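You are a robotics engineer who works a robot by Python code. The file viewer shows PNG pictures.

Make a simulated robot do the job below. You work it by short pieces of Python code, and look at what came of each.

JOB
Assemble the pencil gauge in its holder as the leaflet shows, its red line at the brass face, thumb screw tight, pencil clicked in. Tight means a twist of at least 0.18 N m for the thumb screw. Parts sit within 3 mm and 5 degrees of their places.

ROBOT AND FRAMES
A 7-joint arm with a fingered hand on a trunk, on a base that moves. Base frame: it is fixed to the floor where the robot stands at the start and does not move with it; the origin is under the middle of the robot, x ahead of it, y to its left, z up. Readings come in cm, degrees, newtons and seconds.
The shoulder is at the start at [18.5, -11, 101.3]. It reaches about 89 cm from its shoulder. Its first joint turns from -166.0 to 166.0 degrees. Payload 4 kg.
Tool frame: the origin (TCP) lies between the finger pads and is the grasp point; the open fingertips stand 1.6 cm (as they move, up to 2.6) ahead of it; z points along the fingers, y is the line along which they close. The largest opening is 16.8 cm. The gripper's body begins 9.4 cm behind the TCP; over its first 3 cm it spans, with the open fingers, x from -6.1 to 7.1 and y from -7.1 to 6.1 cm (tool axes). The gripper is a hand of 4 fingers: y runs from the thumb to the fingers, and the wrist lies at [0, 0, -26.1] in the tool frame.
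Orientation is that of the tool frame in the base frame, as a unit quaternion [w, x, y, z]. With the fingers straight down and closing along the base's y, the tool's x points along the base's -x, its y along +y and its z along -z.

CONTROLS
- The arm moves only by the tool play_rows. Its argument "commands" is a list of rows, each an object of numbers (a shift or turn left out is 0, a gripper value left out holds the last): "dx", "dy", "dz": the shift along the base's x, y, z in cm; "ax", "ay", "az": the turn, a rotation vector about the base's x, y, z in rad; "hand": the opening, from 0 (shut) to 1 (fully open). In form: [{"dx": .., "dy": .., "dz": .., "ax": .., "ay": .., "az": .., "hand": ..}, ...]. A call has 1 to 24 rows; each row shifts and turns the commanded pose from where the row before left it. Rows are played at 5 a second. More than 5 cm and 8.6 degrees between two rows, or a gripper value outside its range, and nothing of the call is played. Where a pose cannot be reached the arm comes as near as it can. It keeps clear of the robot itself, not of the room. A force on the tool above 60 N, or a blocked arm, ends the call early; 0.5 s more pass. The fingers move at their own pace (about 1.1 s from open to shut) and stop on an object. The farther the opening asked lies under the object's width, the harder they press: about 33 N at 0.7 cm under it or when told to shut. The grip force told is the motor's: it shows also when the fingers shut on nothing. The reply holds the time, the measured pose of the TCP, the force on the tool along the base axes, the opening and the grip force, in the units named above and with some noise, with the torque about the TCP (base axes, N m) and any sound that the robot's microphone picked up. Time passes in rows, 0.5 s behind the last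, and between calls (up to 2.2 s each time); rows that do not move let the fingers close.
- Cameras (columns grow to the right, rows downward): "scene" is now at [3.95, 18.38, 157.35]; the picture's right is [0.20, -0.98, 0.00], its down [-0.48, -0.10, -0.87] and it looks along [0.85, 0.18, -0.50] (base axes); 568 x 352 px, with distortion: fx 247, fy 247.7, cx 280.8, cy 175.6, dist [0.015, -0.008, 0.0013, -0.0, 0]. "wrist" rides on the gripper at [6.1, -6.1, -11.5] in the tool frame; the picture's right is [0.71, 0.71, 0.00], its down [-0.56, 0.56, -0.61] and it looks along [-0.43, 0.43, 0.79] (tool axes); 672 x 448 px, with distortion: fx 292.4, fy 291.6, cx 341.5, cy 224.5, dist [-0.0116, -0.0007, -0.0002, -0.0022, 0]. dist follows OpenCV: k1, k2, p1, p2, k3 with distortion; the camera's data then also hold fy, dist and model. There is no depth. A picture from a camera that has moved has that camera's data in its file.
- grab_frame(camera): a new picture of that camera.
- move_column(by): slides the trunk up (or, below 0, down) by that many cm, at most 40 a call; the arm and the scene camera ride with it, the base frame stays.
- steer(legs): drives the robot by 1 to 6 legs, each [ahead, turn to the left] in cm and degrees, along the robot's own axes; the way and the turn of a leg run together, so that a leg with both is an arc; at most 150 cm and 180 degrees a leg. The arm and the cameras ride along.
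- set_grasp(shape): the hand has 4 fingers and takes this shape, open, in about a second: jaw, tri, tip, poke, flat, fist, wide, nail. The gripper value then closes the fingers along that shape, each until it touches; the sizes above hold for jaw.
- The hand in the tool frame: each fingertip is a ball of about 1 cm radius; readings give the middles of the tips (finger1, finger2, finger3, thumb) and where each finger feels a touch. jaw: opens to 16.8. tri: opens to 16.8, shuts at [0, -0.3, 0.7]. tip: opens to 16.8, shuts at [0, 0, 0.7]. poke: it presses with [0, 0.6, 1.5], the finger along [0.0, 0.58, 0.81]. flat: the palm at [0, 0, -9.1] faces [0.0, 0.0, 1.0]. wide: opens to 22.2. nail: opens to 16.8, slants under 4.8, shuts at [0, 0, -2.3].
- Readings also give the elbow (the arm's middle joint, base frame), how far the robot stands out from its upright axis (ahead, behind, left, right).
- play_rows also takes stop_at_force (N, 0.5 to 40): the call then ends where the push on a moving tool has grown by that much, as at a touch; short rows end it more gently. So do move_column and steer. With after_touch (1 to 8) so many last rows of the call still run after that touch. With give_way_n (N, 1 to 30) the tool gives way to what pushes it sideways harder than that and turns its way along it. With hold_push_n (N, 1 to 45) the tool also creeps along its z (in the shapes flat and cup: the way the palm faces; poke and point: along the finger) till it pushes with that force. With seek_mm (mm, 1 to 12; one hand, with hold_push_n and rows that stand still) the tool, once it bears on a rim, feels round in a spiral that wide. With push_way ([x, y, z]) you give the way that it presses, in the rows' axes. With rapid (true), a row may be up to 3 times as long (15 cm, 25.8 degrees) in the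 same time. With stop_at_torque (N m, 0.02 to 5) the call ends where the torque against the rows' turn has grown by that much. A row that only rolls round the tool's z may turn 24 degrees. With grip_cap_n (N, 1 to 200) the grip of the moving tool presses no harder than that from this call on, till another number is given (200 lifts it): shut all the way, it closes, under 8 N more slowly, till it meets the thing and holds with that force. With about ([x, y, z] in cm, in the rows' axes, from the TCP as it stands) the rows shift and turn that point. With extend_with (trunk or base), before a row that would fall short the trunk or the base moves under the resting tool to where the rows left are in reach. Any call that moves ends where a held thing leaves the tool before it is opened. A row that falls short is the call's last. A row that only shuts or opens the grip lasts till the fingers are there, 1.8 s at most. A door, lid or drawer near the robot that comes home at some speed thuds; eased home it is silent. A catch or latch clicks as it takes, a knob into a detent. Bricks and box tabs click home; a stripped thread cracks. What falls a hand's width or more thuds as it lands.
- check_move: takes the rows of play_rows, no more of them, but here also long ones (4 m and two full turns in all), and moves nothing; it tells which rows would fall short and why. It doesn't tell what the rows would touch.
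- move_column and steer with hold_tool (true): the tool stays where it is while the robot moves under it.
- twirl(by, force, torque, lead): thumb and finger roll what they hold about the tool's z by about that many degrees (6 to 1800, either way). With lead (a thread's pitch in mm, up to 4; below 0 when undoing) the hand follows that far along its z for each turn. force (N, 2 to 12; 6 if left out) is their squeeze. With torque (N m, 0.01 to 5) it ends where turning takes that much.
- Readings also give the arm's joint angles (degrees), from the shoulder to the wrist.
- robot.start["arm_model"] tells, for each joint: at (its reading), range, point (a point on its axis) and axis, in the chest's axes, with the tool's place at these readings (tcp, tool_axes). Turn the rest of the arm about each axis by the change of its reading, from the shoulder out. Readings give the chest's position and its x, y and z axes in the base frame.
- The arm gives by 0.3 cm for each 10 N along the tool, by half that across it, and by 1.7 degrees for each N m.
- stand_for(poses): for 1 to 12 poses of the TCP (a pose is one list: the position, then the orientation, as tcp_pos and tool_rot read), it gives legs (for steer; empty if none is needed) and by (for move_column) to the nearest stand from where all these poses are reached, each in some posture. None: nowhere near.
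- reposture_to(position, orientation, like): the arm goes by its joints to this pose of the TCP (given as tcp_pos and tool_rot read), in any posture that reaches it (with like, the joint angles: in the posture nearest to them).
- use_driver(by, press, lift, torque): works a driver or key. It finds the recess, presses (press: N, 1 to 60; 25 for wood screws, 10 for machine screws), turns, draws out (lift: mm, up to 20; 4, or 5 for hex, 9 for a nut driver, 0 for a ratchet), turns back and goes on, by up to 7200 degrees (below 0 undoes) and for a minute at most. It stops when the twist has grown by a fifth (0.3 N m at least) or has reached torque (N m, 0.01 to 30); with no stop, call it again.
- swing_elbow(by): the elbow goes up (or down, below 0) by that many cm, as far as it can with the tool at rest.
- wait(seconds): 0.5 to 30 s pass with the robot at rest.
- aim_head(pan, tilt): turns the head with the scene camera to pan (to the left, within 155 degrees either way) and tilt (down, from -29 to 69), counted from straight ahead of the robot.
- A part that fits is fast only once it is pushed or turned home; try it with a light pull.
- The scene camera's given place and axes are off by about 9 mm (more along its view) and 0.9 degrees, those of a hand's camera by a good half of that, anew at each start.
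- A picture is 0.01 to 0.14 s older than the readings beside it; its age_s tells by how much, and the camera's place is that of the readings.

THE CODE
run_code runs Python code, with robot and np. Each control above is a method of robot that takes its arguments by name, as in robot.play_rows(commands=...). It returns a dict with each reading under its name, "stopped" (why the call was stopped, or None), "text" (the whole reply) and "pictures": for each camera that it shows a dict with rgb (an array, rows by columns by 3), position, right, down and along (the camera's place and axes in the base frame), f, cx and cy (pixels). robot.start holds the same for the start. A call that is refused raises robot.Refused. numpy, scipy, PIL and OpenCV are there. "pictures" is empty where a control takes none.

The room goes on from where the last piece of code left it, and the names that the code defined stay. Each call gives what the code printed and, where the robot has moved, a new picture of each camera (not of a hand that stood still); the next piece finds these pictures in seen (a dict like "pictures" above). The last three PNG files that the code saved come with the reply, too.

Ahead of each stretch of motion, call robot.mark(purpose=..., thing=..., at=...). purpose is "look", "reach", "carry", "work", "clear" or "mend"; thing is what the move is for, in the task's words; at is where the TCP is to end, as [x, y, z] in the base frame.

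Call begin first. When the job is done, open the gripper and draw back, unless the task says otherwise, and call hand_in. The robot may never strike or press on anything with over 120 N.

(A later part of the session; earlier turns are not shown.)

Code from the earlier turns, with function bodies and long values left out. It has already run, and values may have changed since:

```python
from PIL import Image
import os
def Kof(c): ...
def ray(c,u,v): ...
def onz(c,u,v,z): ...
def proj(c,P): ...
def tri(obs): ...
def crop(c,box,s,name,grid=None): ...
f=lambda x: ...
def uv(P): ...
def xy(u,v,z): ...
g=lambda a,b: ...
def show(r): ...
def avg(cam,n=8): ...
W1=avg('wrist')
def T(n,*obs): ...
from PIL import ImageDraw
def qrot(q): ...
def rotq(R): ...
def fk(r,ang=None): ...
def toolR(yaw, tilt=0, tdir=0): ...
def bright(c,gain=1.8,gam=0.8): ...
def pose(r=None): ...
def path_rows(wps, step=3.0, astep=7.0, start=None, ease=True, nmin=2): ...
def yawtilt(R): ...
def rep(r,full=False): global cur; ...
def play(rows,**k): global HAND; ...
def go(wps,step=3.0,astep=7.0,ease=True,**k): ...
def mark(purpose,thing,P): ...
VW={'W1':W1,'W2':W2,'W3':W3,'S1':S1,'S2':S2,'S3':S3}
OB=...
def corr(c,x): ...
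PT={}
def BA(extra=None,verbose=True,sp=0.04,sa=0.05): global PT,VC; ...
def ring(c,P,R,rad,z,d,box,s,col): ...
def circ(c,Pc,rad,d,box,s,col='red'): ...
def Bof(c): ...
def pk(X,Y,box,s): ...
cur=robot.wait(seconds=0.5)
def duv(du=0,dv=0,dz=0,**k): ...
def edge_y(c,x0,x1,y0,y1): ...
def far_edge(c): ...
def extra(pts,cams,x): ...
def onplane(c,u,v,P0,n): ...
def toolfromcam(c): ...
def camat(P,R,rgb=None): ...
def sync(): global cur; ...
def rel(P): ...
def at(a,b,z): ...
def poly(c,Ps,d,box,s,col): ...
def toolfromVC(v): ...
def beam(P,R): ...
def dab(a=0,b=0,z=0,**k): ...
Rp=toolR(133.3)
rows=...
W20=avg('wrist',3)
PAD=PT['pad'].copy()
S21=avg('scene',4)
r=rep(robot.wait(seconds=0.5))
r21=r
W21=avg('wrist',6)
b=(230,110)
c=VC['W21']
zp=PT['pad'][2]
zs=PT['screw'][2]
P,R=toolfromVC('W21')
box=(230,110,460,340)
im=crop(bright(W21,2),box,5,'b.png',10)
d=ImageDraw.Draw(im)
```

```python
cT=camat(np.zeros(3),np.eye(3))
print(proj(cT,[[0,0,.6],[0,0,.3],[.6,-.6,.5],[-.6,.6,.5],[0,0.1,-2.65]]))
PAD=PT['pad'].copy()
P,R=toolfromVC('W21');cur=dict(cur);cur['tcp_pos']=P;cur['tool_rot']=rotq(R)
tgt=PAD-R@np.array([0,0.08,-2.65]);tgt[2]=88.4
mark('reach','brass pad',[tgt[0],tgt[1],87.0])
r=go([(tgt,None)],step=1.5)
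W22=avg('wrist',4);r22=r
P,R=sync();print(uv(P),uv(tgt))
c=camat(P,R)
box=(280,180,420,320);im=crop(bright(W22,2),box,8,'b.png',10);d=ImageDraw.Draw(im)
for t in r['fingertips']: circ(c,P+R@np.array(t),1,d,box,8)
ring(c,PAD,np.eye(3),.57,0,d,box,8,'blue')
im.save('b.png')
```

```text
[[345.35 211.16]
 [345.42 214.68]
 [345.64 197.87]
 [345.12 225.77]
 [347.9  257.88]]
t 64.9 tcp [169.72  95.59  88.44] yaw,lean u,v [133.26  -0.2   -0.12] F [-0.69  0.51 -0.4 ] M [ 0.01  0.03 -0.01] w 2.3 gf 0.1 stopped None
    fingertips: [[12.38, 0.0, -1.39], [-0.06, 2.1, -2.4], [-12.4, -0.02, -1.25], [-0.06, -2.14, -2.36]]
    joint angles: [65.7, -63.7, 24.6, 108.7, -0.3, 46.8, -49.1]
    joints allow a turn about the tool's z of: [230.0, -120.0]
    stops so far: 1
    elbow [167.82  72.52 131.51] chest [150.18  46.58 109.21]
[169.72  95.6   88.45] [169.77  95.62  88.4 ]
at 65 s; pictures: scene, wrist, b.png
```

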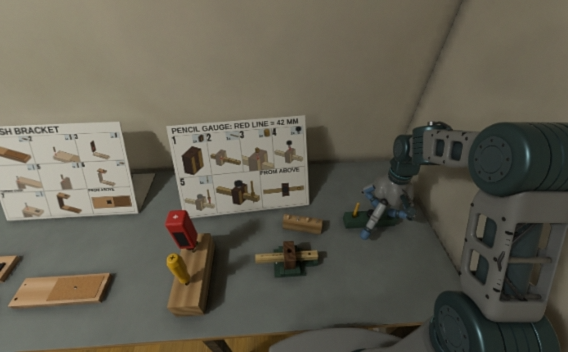

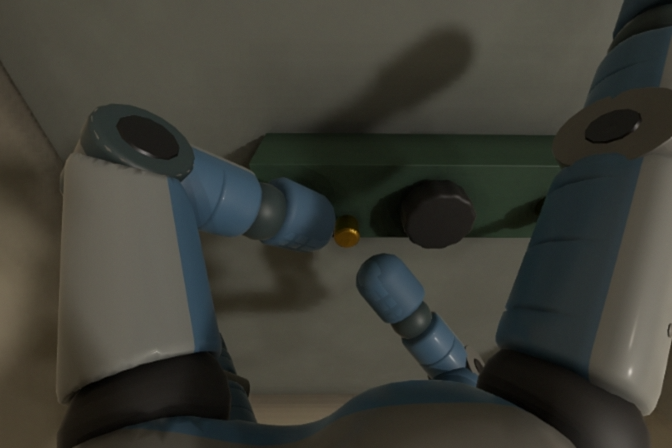

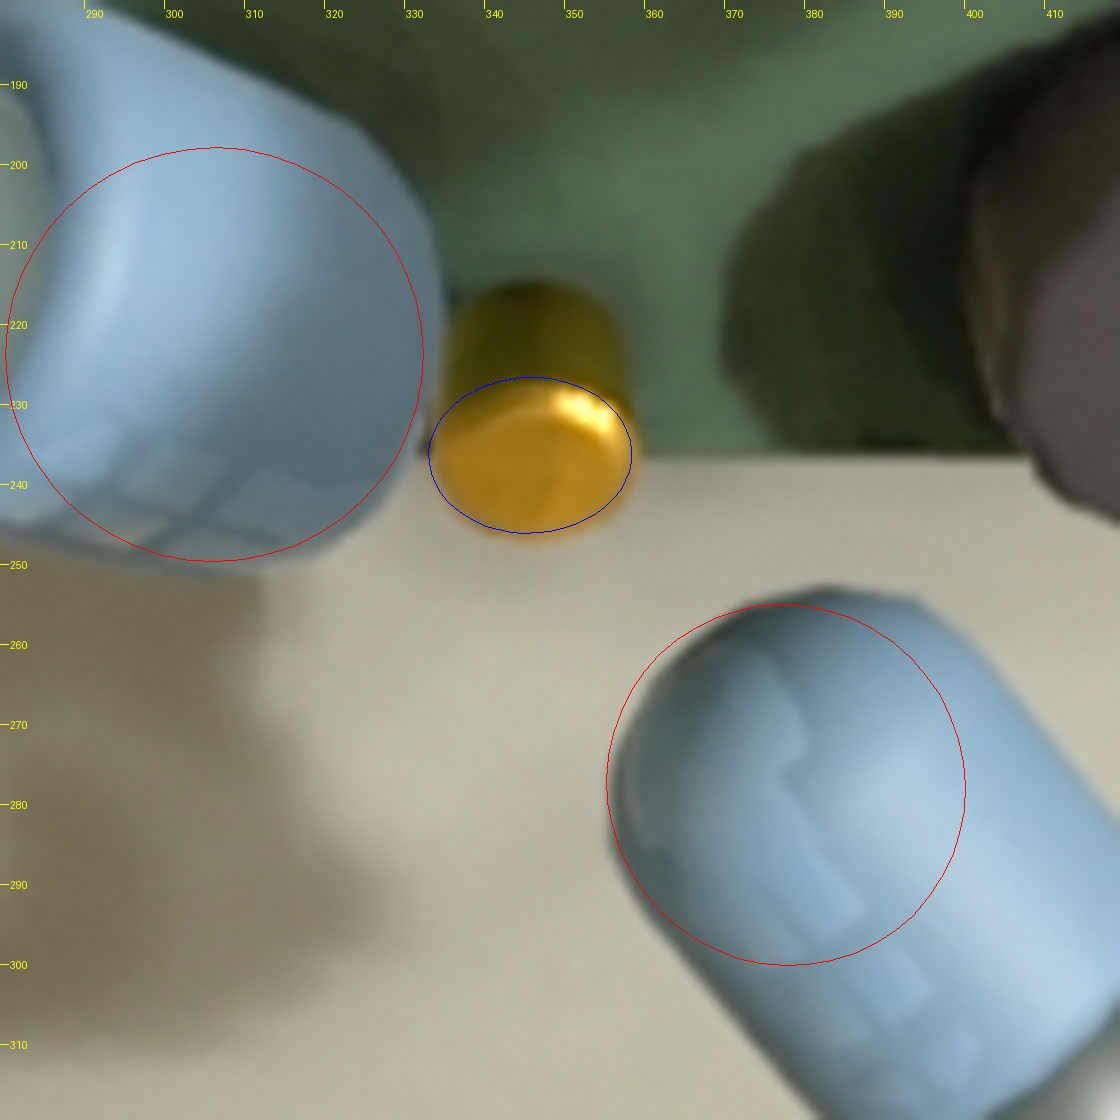

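```python
r=play([duv(0,0.1,-0.4),duv(0,0,-0.35),duv(0,0,-0.2),duv(0,0,-0.15),duv(0,0,-0.15),duv(0,0,-0.15),duv(0,0,-0.1)],stop_at_force=2)
W23=avg('wrist',4);r23=r
P,R=sync();print(uv(P))
c=camat(P,R)
box=(280,180,420,320);im=crop(bright(W23,2),box,8,'b.png',10);d=ImageDraw.Draw(im)
for t in r['fingertips']: circ(c,P+R@np.array(t),1,d,box,8)
ring(c,PAD,np.eye(3),.57,0,d,box,8,'blue')
im.save('b.png')
```

```text
t 66.6 tcp [169.7   95.9   87.17] yaw,lean u,v [133.26  -0.2   -0.12] F [-0.09 -0.03  0.4 ] M [-0.03  0.   -0.01] w 2.34 gf 0.0 stopped stopped in row 6: the force on the tool changed by as much as was asked; the commanded pose now lies on the row's line, as far along as the tool got
    fingertips: [[12.38, 0.0, -1.39], [-0.06, 2.1, -2.4], [-12.4, -0.02, -1.25], [-0.06, -2.14, -2.36]]
    touch: [-, -, -, [-0.2, -1.45, -1.43]]
    joint angles: [65.3, -63.3, 26.5, 108.7, -0.3, 44.9, -49.0]
    joints allow a turn about the tool's z of: [230.0, -120.0]
    stops so far: 1
    stopped in row 6: the force on the tool changed by as much as was asked; the commanded pose now lies on the row's line, as far along as the tool got
    elbow [167.69  72.87 131.22] chest [150.16  46.57 109.21]
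[169.67  95.91  87.19]
at 67 s; pictures: scene, wrist, b.png
```

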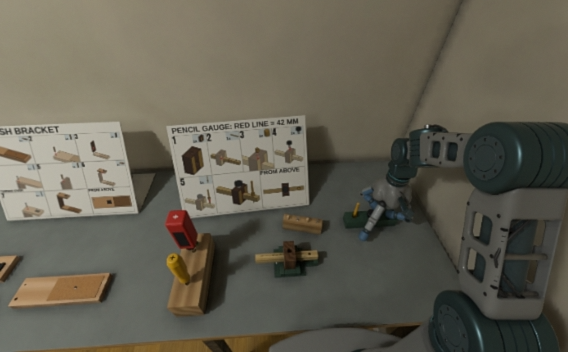

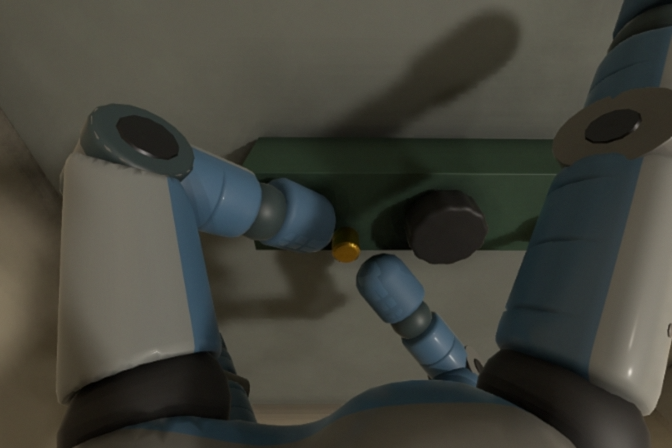

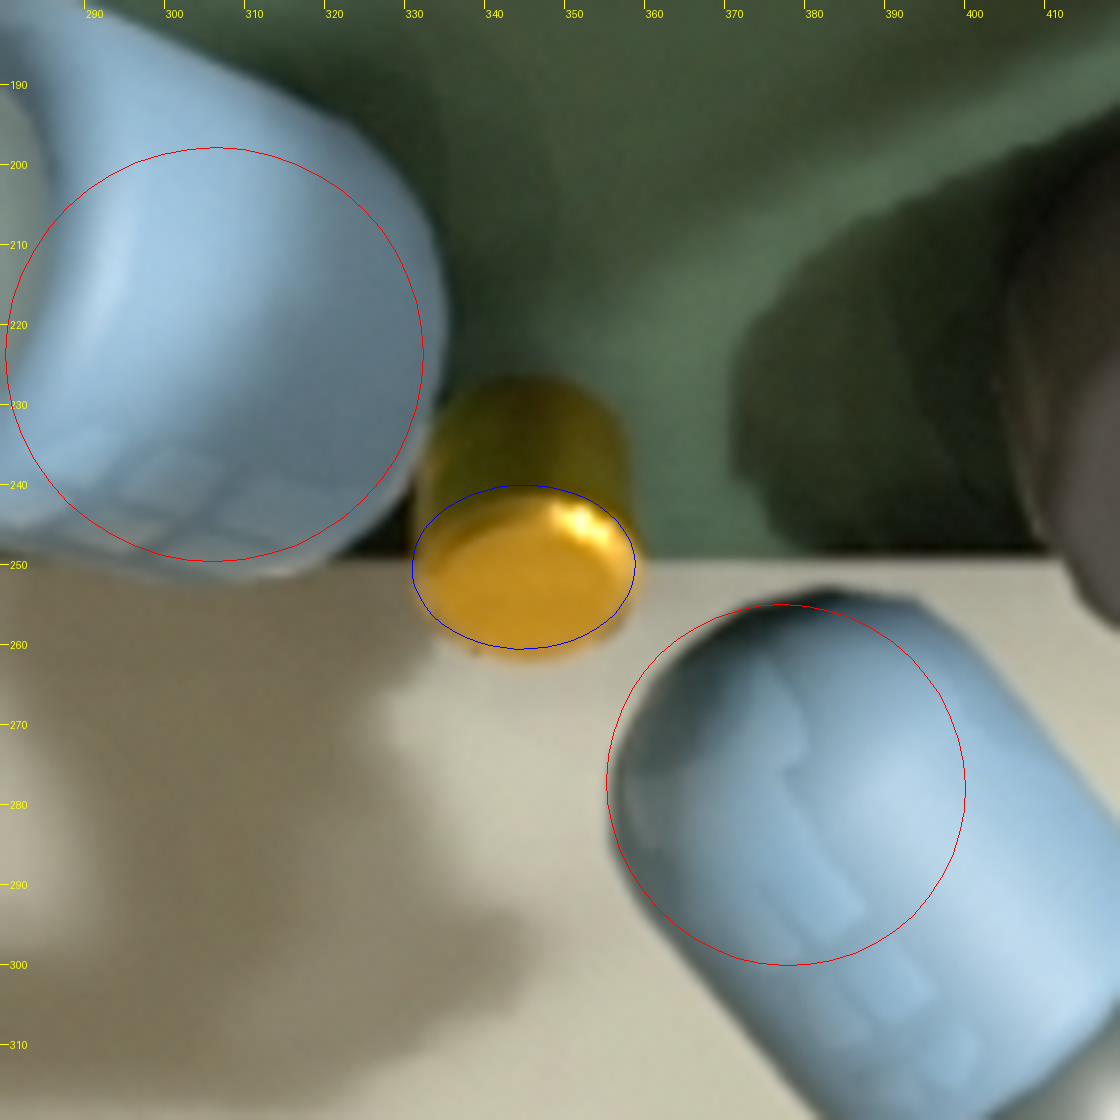

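```python
r=play([duv(0,-0.15,0.04),dict(hand=0.0),dict(),dict(),dict()],grip_cap_n=5)
W24=avg('wrist',4);r24=r
P,R=sync();print(uv(P))
c=camat(P,R)
box=(280,180,420,320);im=crop(bright(W24,2),box,8,'b.png',10);d=ImageDraw.Draw(im)
for t in r['fingertips']: circ(c,P+R@np.array(t),1,d,box,8)
ring(c,PAD,np.eye(3),.57,0,d,box,8,'blue')
im.save('b.png')
```

```text
t 68.6 tcp [169.68  95.65  87.35] yaw,lean u,v [133.26  -0.2   -0.12] F [-1.01 -0.44 -0.2 ] M [-0.02  0.03  0.01] w 0.76 gf 5.2 stopped None
    mean force: [-0.15, 0.08, 0.47]
    fingertips: [[10.82, 0.04, -0.01], [0.0, 1.28, -2.25], [-10.77, -0.02, -0.04], [-0.03, -1.33, -2.36]]
    touch: [-, [0.1, 0.61, -2.32], -, [0.06, -0.69, -2.27]]
    joint angles: [65.4, -63.4, 26.1, 109.0, -0.3, 45.0, -49.0]
    joints allow a turn about the tool's z of: [230.0, -120.0]
    stops so far: 1
    elbow [167.74  73.06 131.26] chest [150.17  46.57 109.21]
[169.69  95.65  87.34]
at 69 s; pictures: scene, wrist, b.png
```

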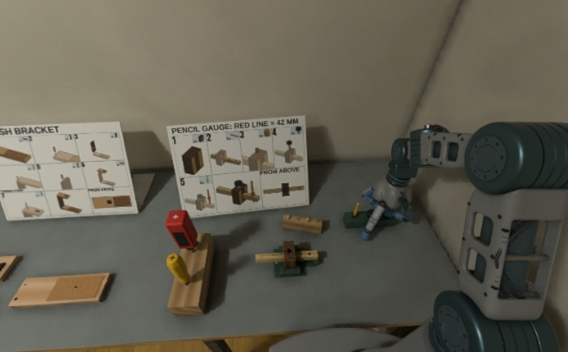

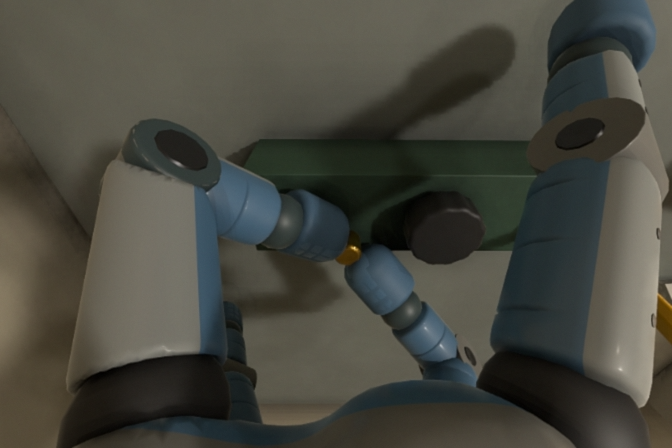

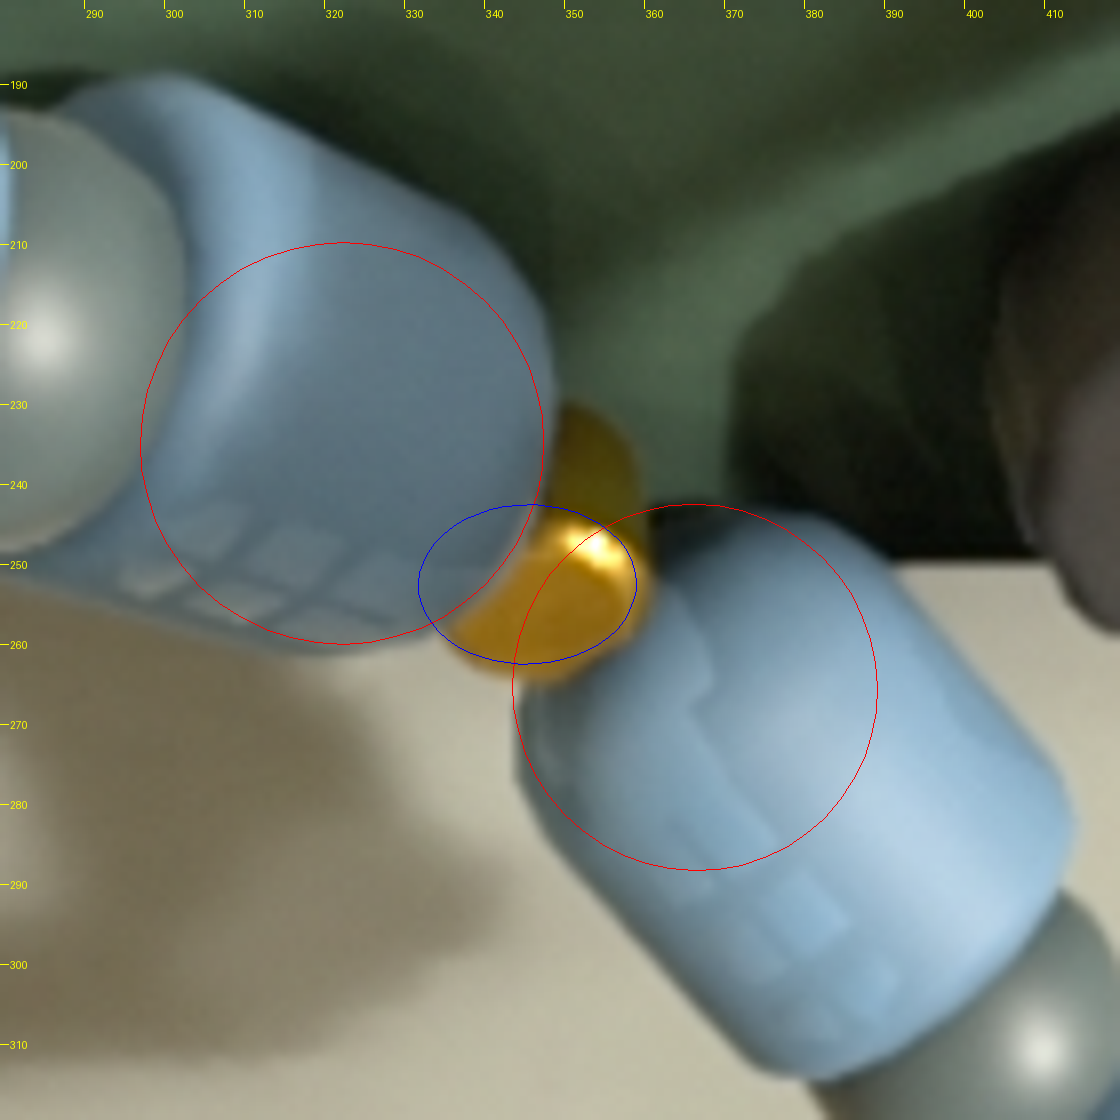

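```python
mark('carry','brass pad',xy(138.45,83.44,91))
r=play([dict(dz=0.2),dict(dz=0.25),dict(),dict(),dict()])
Wa=robot.grab_frame(camera='wrist')['pictures']['wrist']
W25=avg('wrist',4);r25=r
box=(320,215,380,280)
ims=[crop(bright(x,2),box,8,'t.png',10) for x in (W24,Wa,W25)]
o=Image.new('RGB',(480*3,520));[o.paste(im,(480*i,0)) for i,im in enumerate(ims)];o.save('b.png');os.remove('t.png')
```

```text
t 69.7 tcp [169.58  95.66  87.63] yaw,lean u,v [133.26  -0.2   -0.12] F [-0.7  -0.12  0.9 ] M [-0.01 -0.04  0.  ] w 0.76 gf 4.7 stopped None
    mean force: [-0.01, -0.02, 0.19]
    fingertips: [[10.24, 0.07, 0.21], [0.0, 1.28, -2.25], [-10.16, -0.04, 0.31], [-0.03, -1.33, -2.36]]
    touch: [-, [-0.06, 0.57, -2.42], -, [0.11, -0.58, -2.3]]
    joint angles: [65.4, -63.5, 25.5, 109.1, -0.3, 45.6, -48.9]
    joints allow a turn about the tool's z of: [230.0, -120.0]
    stops so far: 1
    elbow [167.38  72.69 131.21] chest [150.16  46.57 109.21]
at 70 s; pictures: scene, wrist, b.png
```

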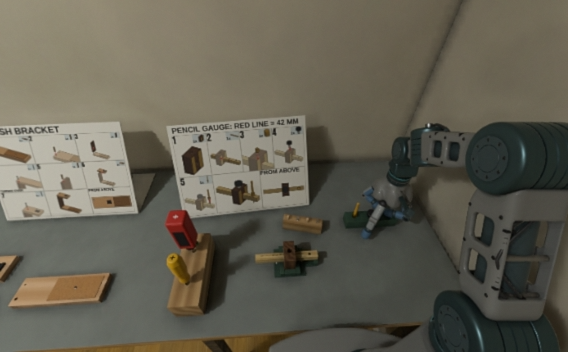

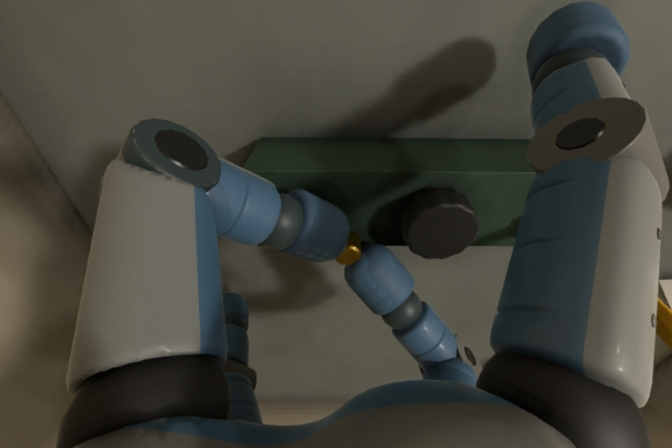

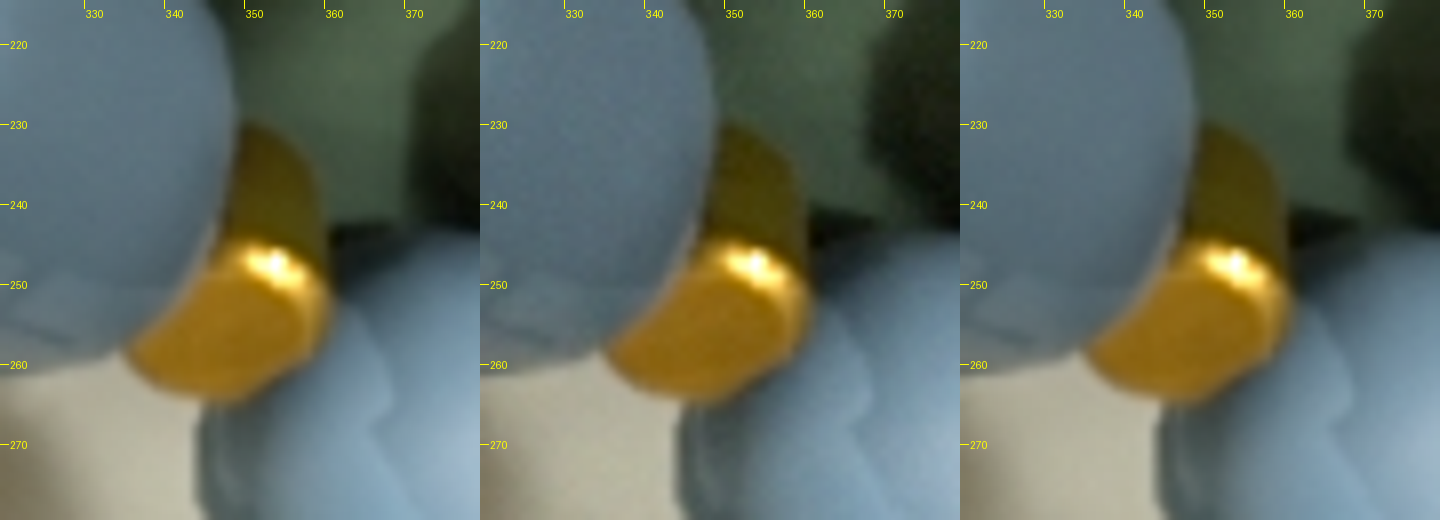

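```python
sync()
SH=PT['shole'].copy();print(uv(SH))
def over(P,z): return np.array([P[0],P[1],z])
rows,_=path_rows([(xy(169.6,95.5,90.3),None),(xy(167.5,89,93.5),None),(xy(160,85,93.5),None),(xy(143,83.6,93.2),None),(over(SH,92.0),None)],step=2.1)
print(len(rows),robot.check_move(commands=rows)['text'])
r=play(rows)
W26=avg('wrist',4);r26=r;S26=avg('scene',4)
P,R=sync();print(uv(P),yawtilt(R))
c=camat(P,R)
box=(290,170,410,290);im=crop(bright(W26,2),box,9,'b.png',10);d=ImageDraw.Draw(im)
ring(c,SH,np.eye(3),.63,0,d,box,9,'blue')
im.save('b.png')
```

```text
[138.45  83.44  91.82]
22 every row is in reach
fingertips at the last pose, as now bent (base frame): [[148.4, 31.4, 91.8], [157.2, 36.9, 94.3], [167.0, 40.0, 91.7], [158.3, 34.5, 94.4]]
t 74.6 tcp [138.52  83.38  91.91] yaw,lean u,v [133.26  -0.2   -0.12] F [-0.06  0.19  0.  ] M [ 0.02 -0.03  0.02] w 0.76 gf 5.0 stopped None
    fingertips: [[10.24, 0.07, 0.21], [0.0, 1.28, -2.25], [-10.16, -0.04, 0.31], [-0.03, -1.33, -2.36]]
    touch: [-, [-0.03, 0.53, -2.46], -, [-0.05, -0.55, -2.26]]
    joint angles: [41.8, -96.6, 7.7, 124.8, -0.2, 47.4, 7.7]
    joints allow a turn about the tool's z of: [160.0, -180.0]
    stops so far: 1
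    elbow [156.82  68.78 134.47] chest [150.01  46.43 109.19]
[138.5   83.39  91.85] [133.27  -0.16  -0.06]
at 75 s; pictures: scene, wrist, b.png
```

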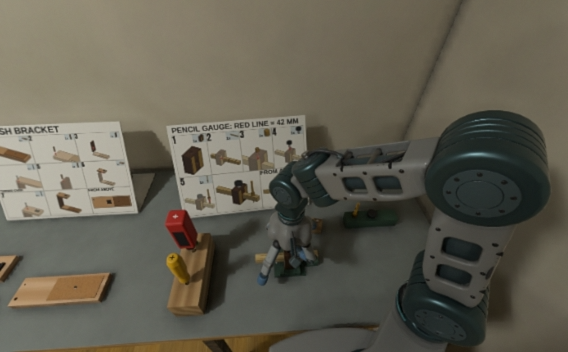

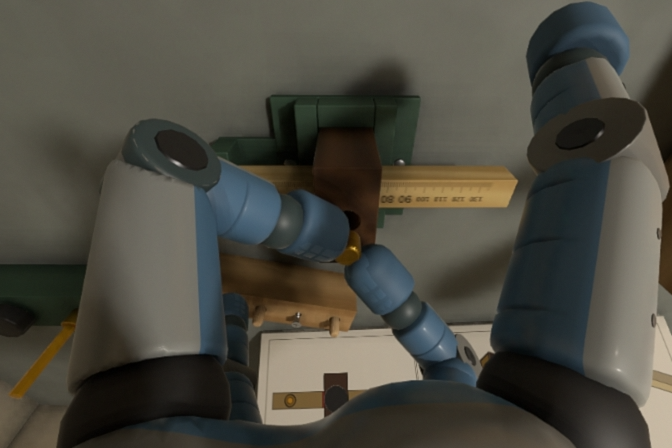

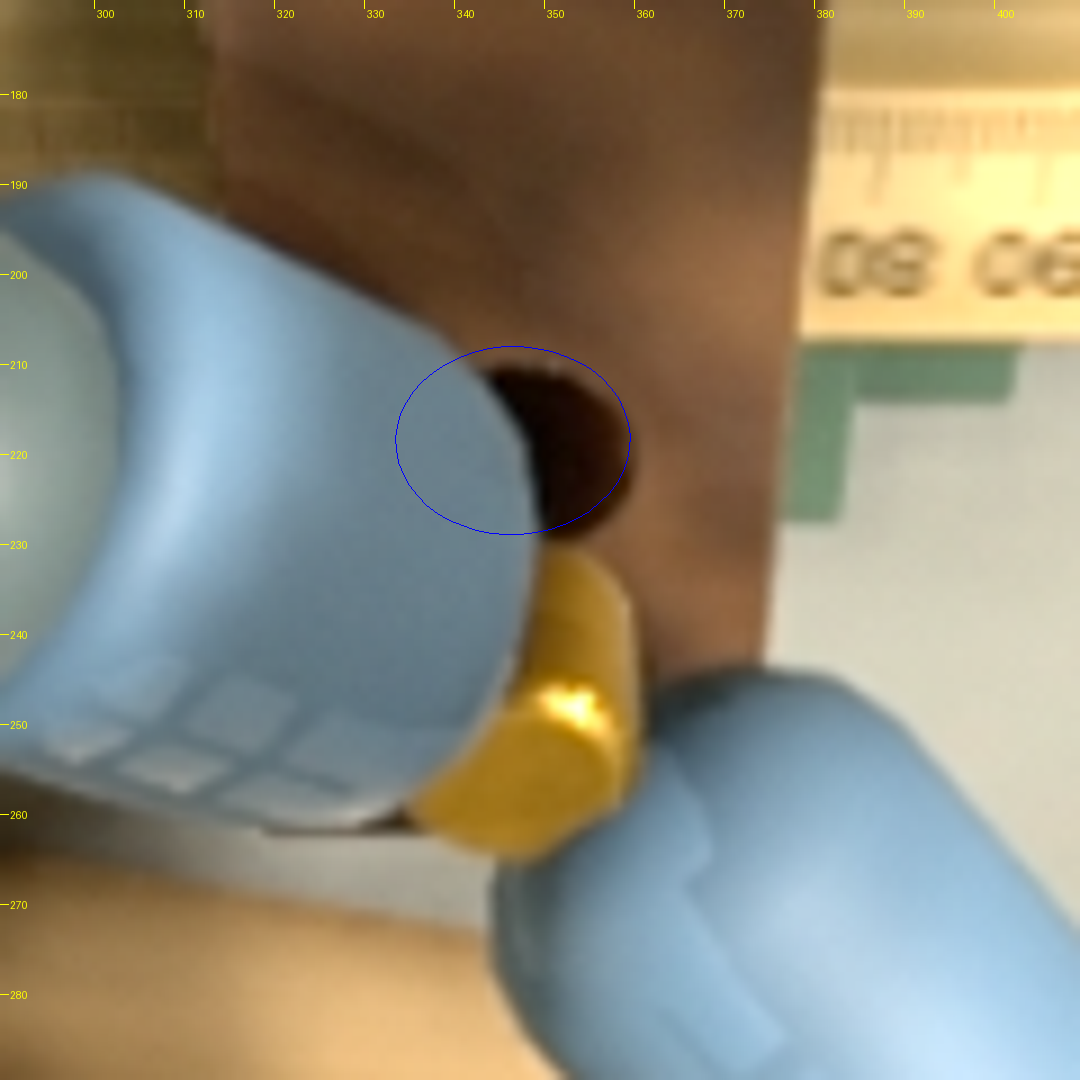

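```python
cT=camat(np.zeros(3),np.eye(3))
def intool(px,z): o,d=ray(cT,*px);return o+d*(z-o[2])/d[2]
PB_T=intool((346.7,239.5),-1.33);print('pad bottom',PB_T,'top',intool((346.8,254.5),-2.48))
hz=P[2]-SH[2]
for dz in (-.08,0,.08): print('hole',intool((347.3,220.3),hz+dz))
H_T=intool((347.3,220.3),hz)
dlt=R@(H_T-PB_T);print(uv(dlt))
mark('work','brass pad',over(SH,90.5))
r=play([dict(dx=float(dlt[0]),dy=float(dlt[1]),dz=-0.5),dict(dz=-0.45),dict(dz=-0.2)],stop_at_force=2)
W27=avg('wrist',6);r27=r
P,R=sync();print(uv(P),yawtilt(R))
box=(325,205,385,275);im=crop(bright(W27,2.5),box,15,'b.png',5)
```

```text
pad bottom [-0.11  0.18 -1.33] top [-0.01  0.05 -2.48]
hole [ 0.    0.12 -0.05]
hole [-0.04  0.16  0.03]
hole [-0.08  0.21  0.11]
[-0.05 -0.06 -1.36]
t 75.6 tcp [138.34  83.35  90.7 ] yaw,lean u,v [133.26  -0.2   -0.12] F [-0.22  0.03 -0.5 ] M [ 0.01 -0.02  0.  ] w 0.76 gf 5.3 stopped None
    fingertips: [[10.24, 0.07, 0.21], [0.0, 1.28, -2.25], [-10.16, -0.04, 0.31], [-0.03, -1.33, -2.36]]
    touch: [-, [-0.01, 0.53, -2.45], -, [0.04, -0.64, -2.31]]
    joint angles: [41.6, -96.5, 9.2, 125.6, -0.3, 45.1, 7.8]
    joints allow a turn about the tool's z of: [160.0, -180.0]
    stops so far: 1
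    elbow [156.51  69.17 134.51] chest [150.02  46.41 109.19]
[138.37  83.33  90.76] [133.26  -0.17  -0.12]
at 76 s; pictures: scene, wrist, b.png
```

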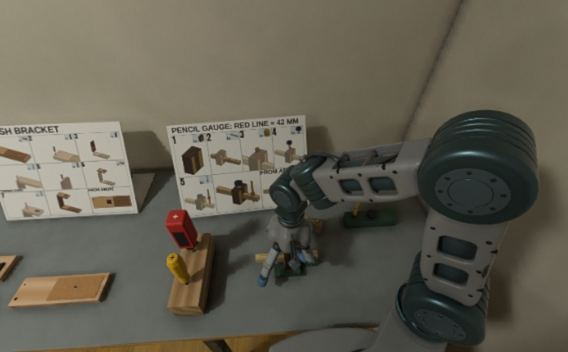

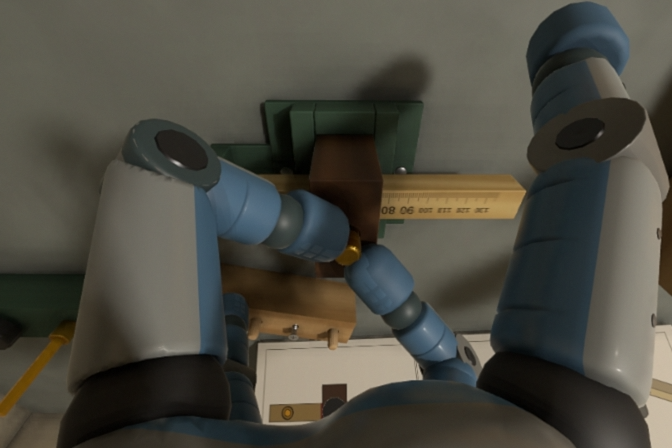

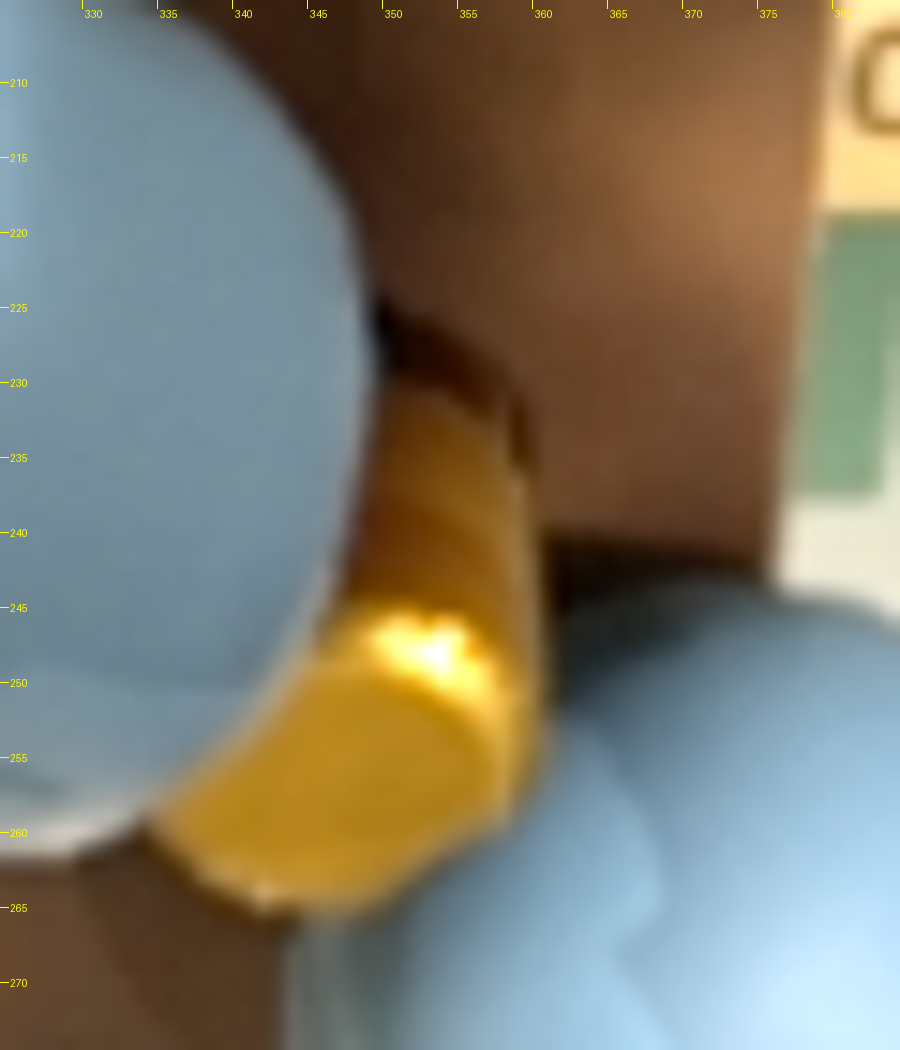

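```python
box=(295,150,400,290);im=crop(bright(W27,3,.7),box,8,'b.png',5)
c=camat(P,R);print({n:proj(c,PT[n])[0] for n in ('shole','snr','snl','sfl','sfr')})
def edge_x(c,y0,y1,x0,x1,f=lambda a:a.sum(-1)):
    s=f(np.array(c['rgb'],float)[y0:y1,x0:x1]).mean(0);g_=np.abs(np.diff(s));i=int(np.argmax(g_));lo,hi=max(0,i-2),i+3
    return x0+.5+float((g_[lo:hi]*np.arange(len(g_))[lo:hi]).sum()/g_[lo:hi].sum())
print([(y,round(edge_x(W27,y,y+3,368,392),2)) for y in (180,195,222,230,240)])
print([(y,round(edge_x(W27,y,y+3,305,328),2)) for y in (177,180,183,264,268,272)])
```

```text
{'shole': array([344.24, 234.07]), 'snr': array([309.78, 178.98]), 'snl': array([380.93, 179.09]), 'sfl': array([372.06, 277.06]), 'sfr': array([315.49, 277.23])}
[(180, 382.55), (195, 381.32), (222, 384.92), (230, 384.18), (240, 376.39)]
[(177, 308.31), (180, 309.46), (183, 309.79), (264, 318.53), (268, 318.89), (272, 320.63)]
at 76 s; pictures: b.png
```

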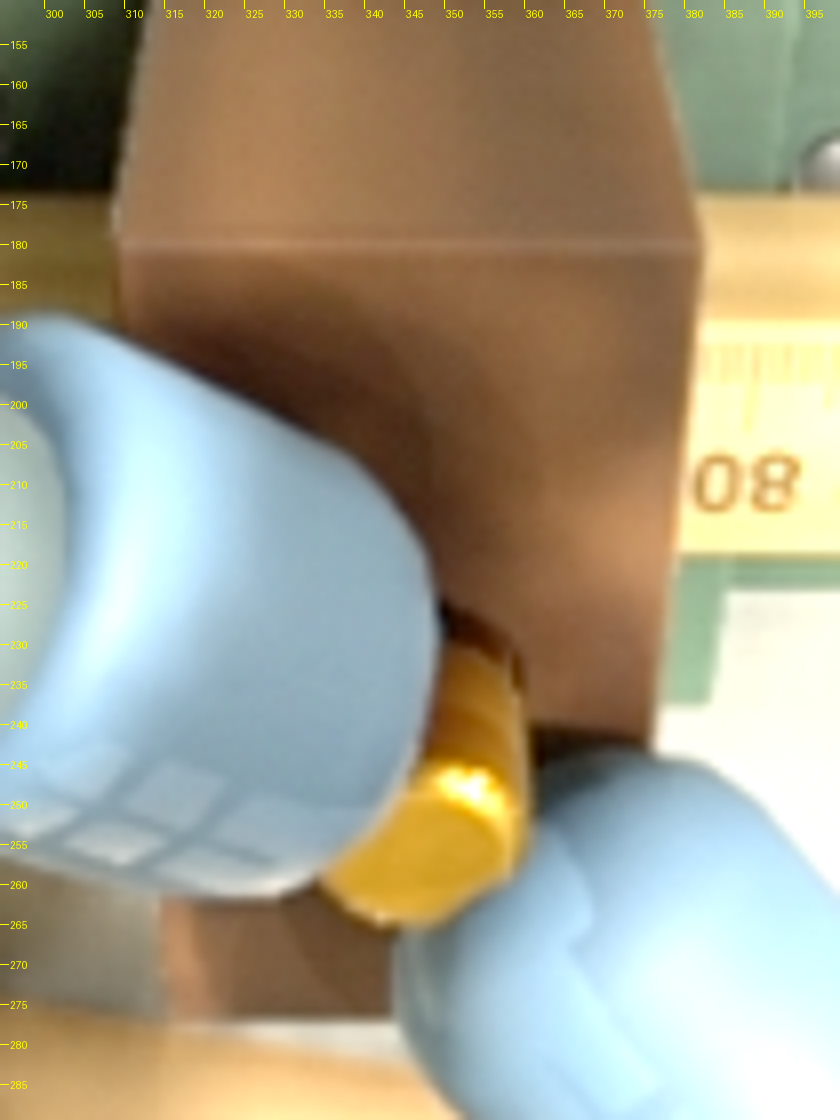

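```python
r=play([duv(0.06,-0.04,-0.1),duv(0,0,-0.1),duv(0,0,-0.1),duv(0,0,-0.08),duv(0,0,-0.08)],stop_at_force=1.8)
W28=avg('wrist',6);r28=r
P,R=sync();print(uv(P),yawtilt(R))
box=(295,165,400,290);im=crop(bright(W28,3,.7),box,9,'b.png',5)
```

```text
t 76.8 tcp [138.48  83.3   90.35] yaw,lean u,v [133.26  -0.2   -0.12] F [0.03 0.54 0.5 ] M [-0.01 -0.01  0.  ] w 0.76 gf 5.2 stopped None
    fingertips: [[10.24, 0.07, 0.21], [0.05, 1.31, -2.36], [-10.16, -0.04, 0.31], [-0.03, -1.33, -2.36]]
    touch: [-, [0.01, 0.65, -2.45], -, [-0.04, -0.58, -2.34]]
    joint angles: [41.7, -96.6, 9.4, 126.0, -0.3, 44.4, 7.8]
    joints allow a turn about the tool's z of: [160.0, -180.0]
    stops so far: 1
    elbow [156.11  68.86 134.51] chest [150.02  46.42 109.19]
[138.47  83.35  90.46] [133.3   -0.19  -0.09]
at 77 s; pictures: scene, wrist, b.png
```

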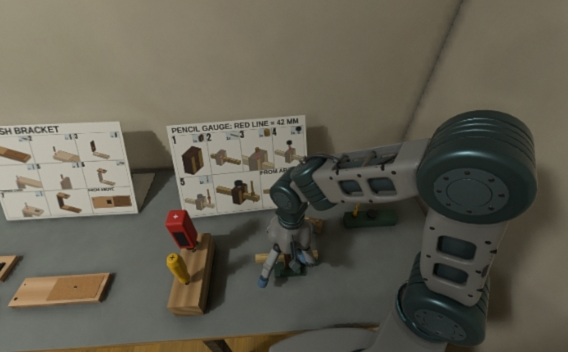

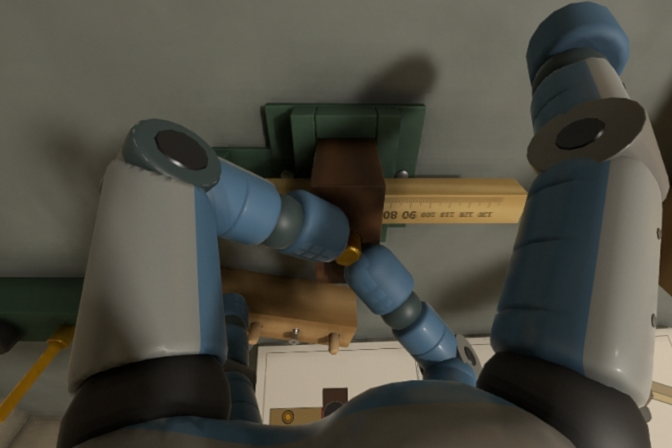

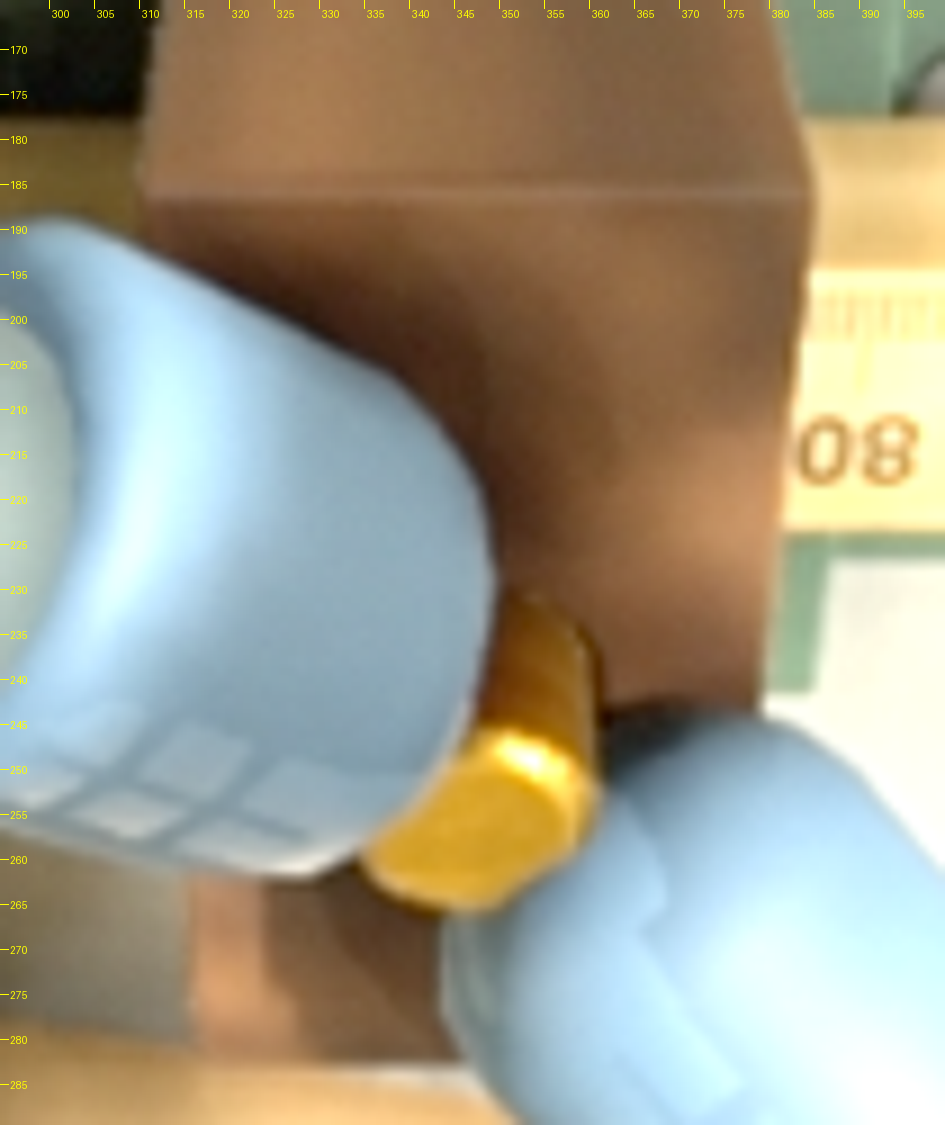

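```python
r=play([duv(0,0.03,-0.04),dict(hand=0.125),dict(),dict()])
W29=avg('wrist',6);r29=r
box=(295,165,400,290);im=crop(bright(W29,3,.7),box,9,'b.png',5)
```

```text
t 78.7 tcp [138.64  83.22  90.26] yaw,lean u,v [133.26  -0.2   -0.12] F [-0.06 -0.13  0.4 ] M [ 0.03 -0.   -0.02] w 2.18 gf 0.0 stopped None
    mean force: [0.04, -0.02, 1.45]
    fingertips: [[12.03, 0.06, -0.81], [0.0, 1.85, -2.43], [-12.01, 0.0, -0.87], [0.03, -1.97, -2.57]]
    touch: [-, -, -, [-0.3, -1.54, -1.43]]
    joint angles: [41.6, -96.6, 9.6, 126.0, -0.3, 44.3, 7.8]
    joints allow a turn about the tool's z of: [160.0, -180.0]
    stops so far: 1
    elbow [156.54  69.2  134.43] chest [150.02  46.41 109.19]
at 79 s; pictures: scene, wrist, b.png
```

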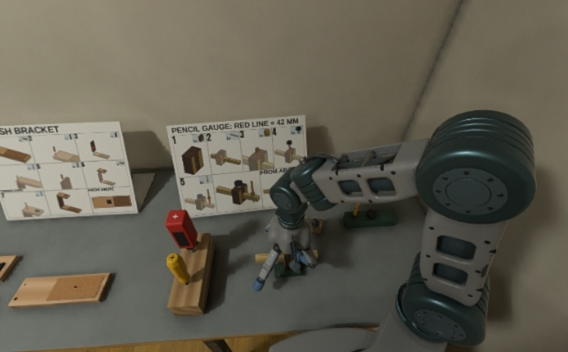

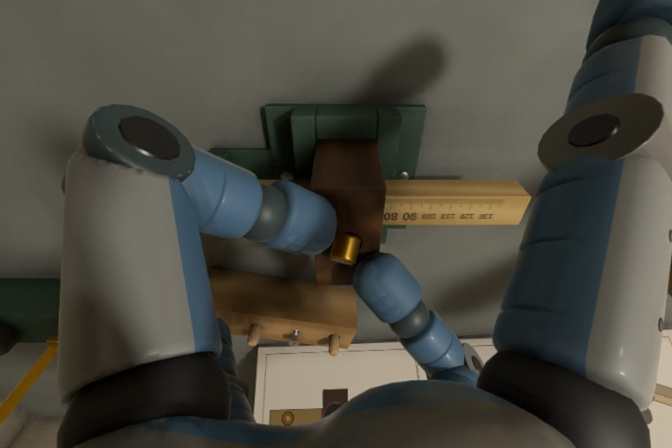

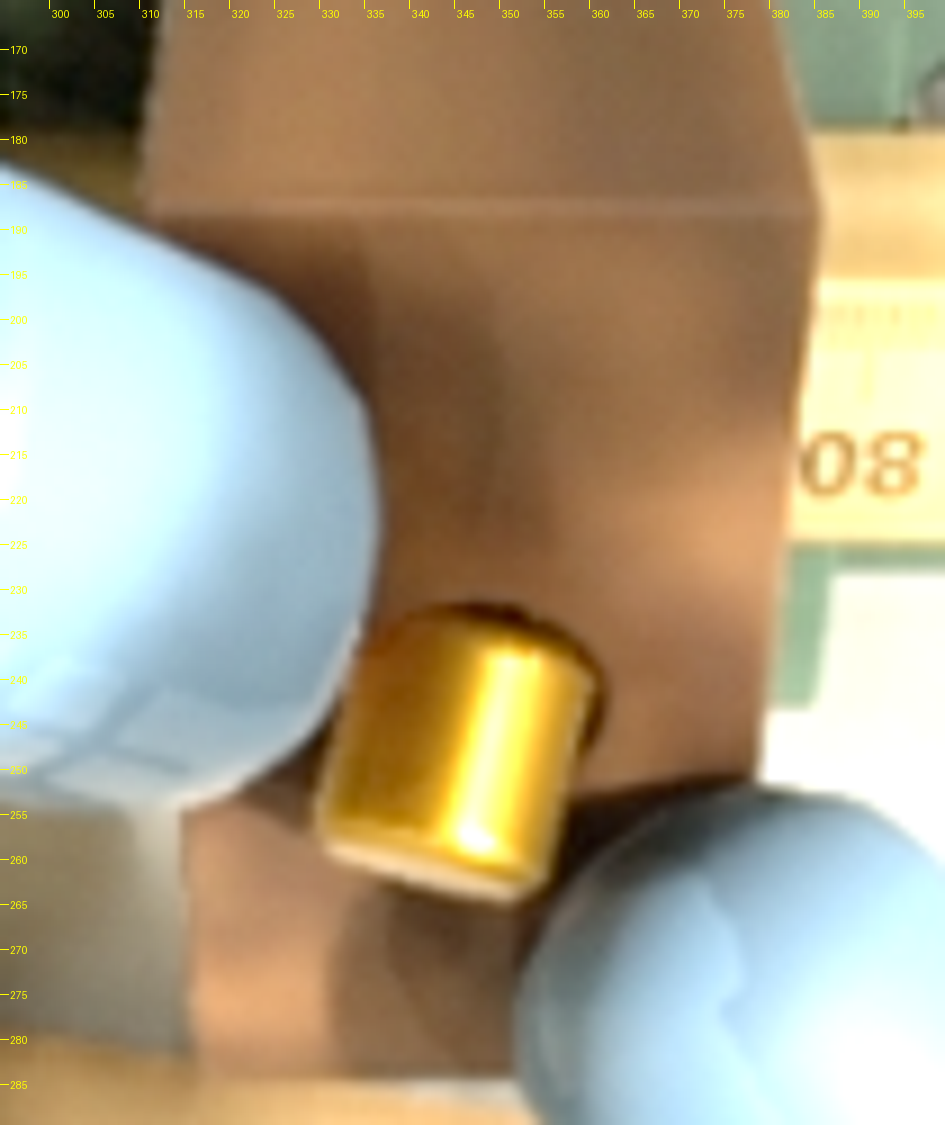

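```python
W29=avg('wrist',10)
crop(bright(W29,2,.8),(320,220,375,275),18,'a.png',5)
crop(bright(W29,2),(200,255,380,365),7,'b.png',10)
crop(bright(W1,2),(260,175,345,265),11,'c.png',10)
```

```text
at 79 s; pictures: a.png, b.png, c.png
```

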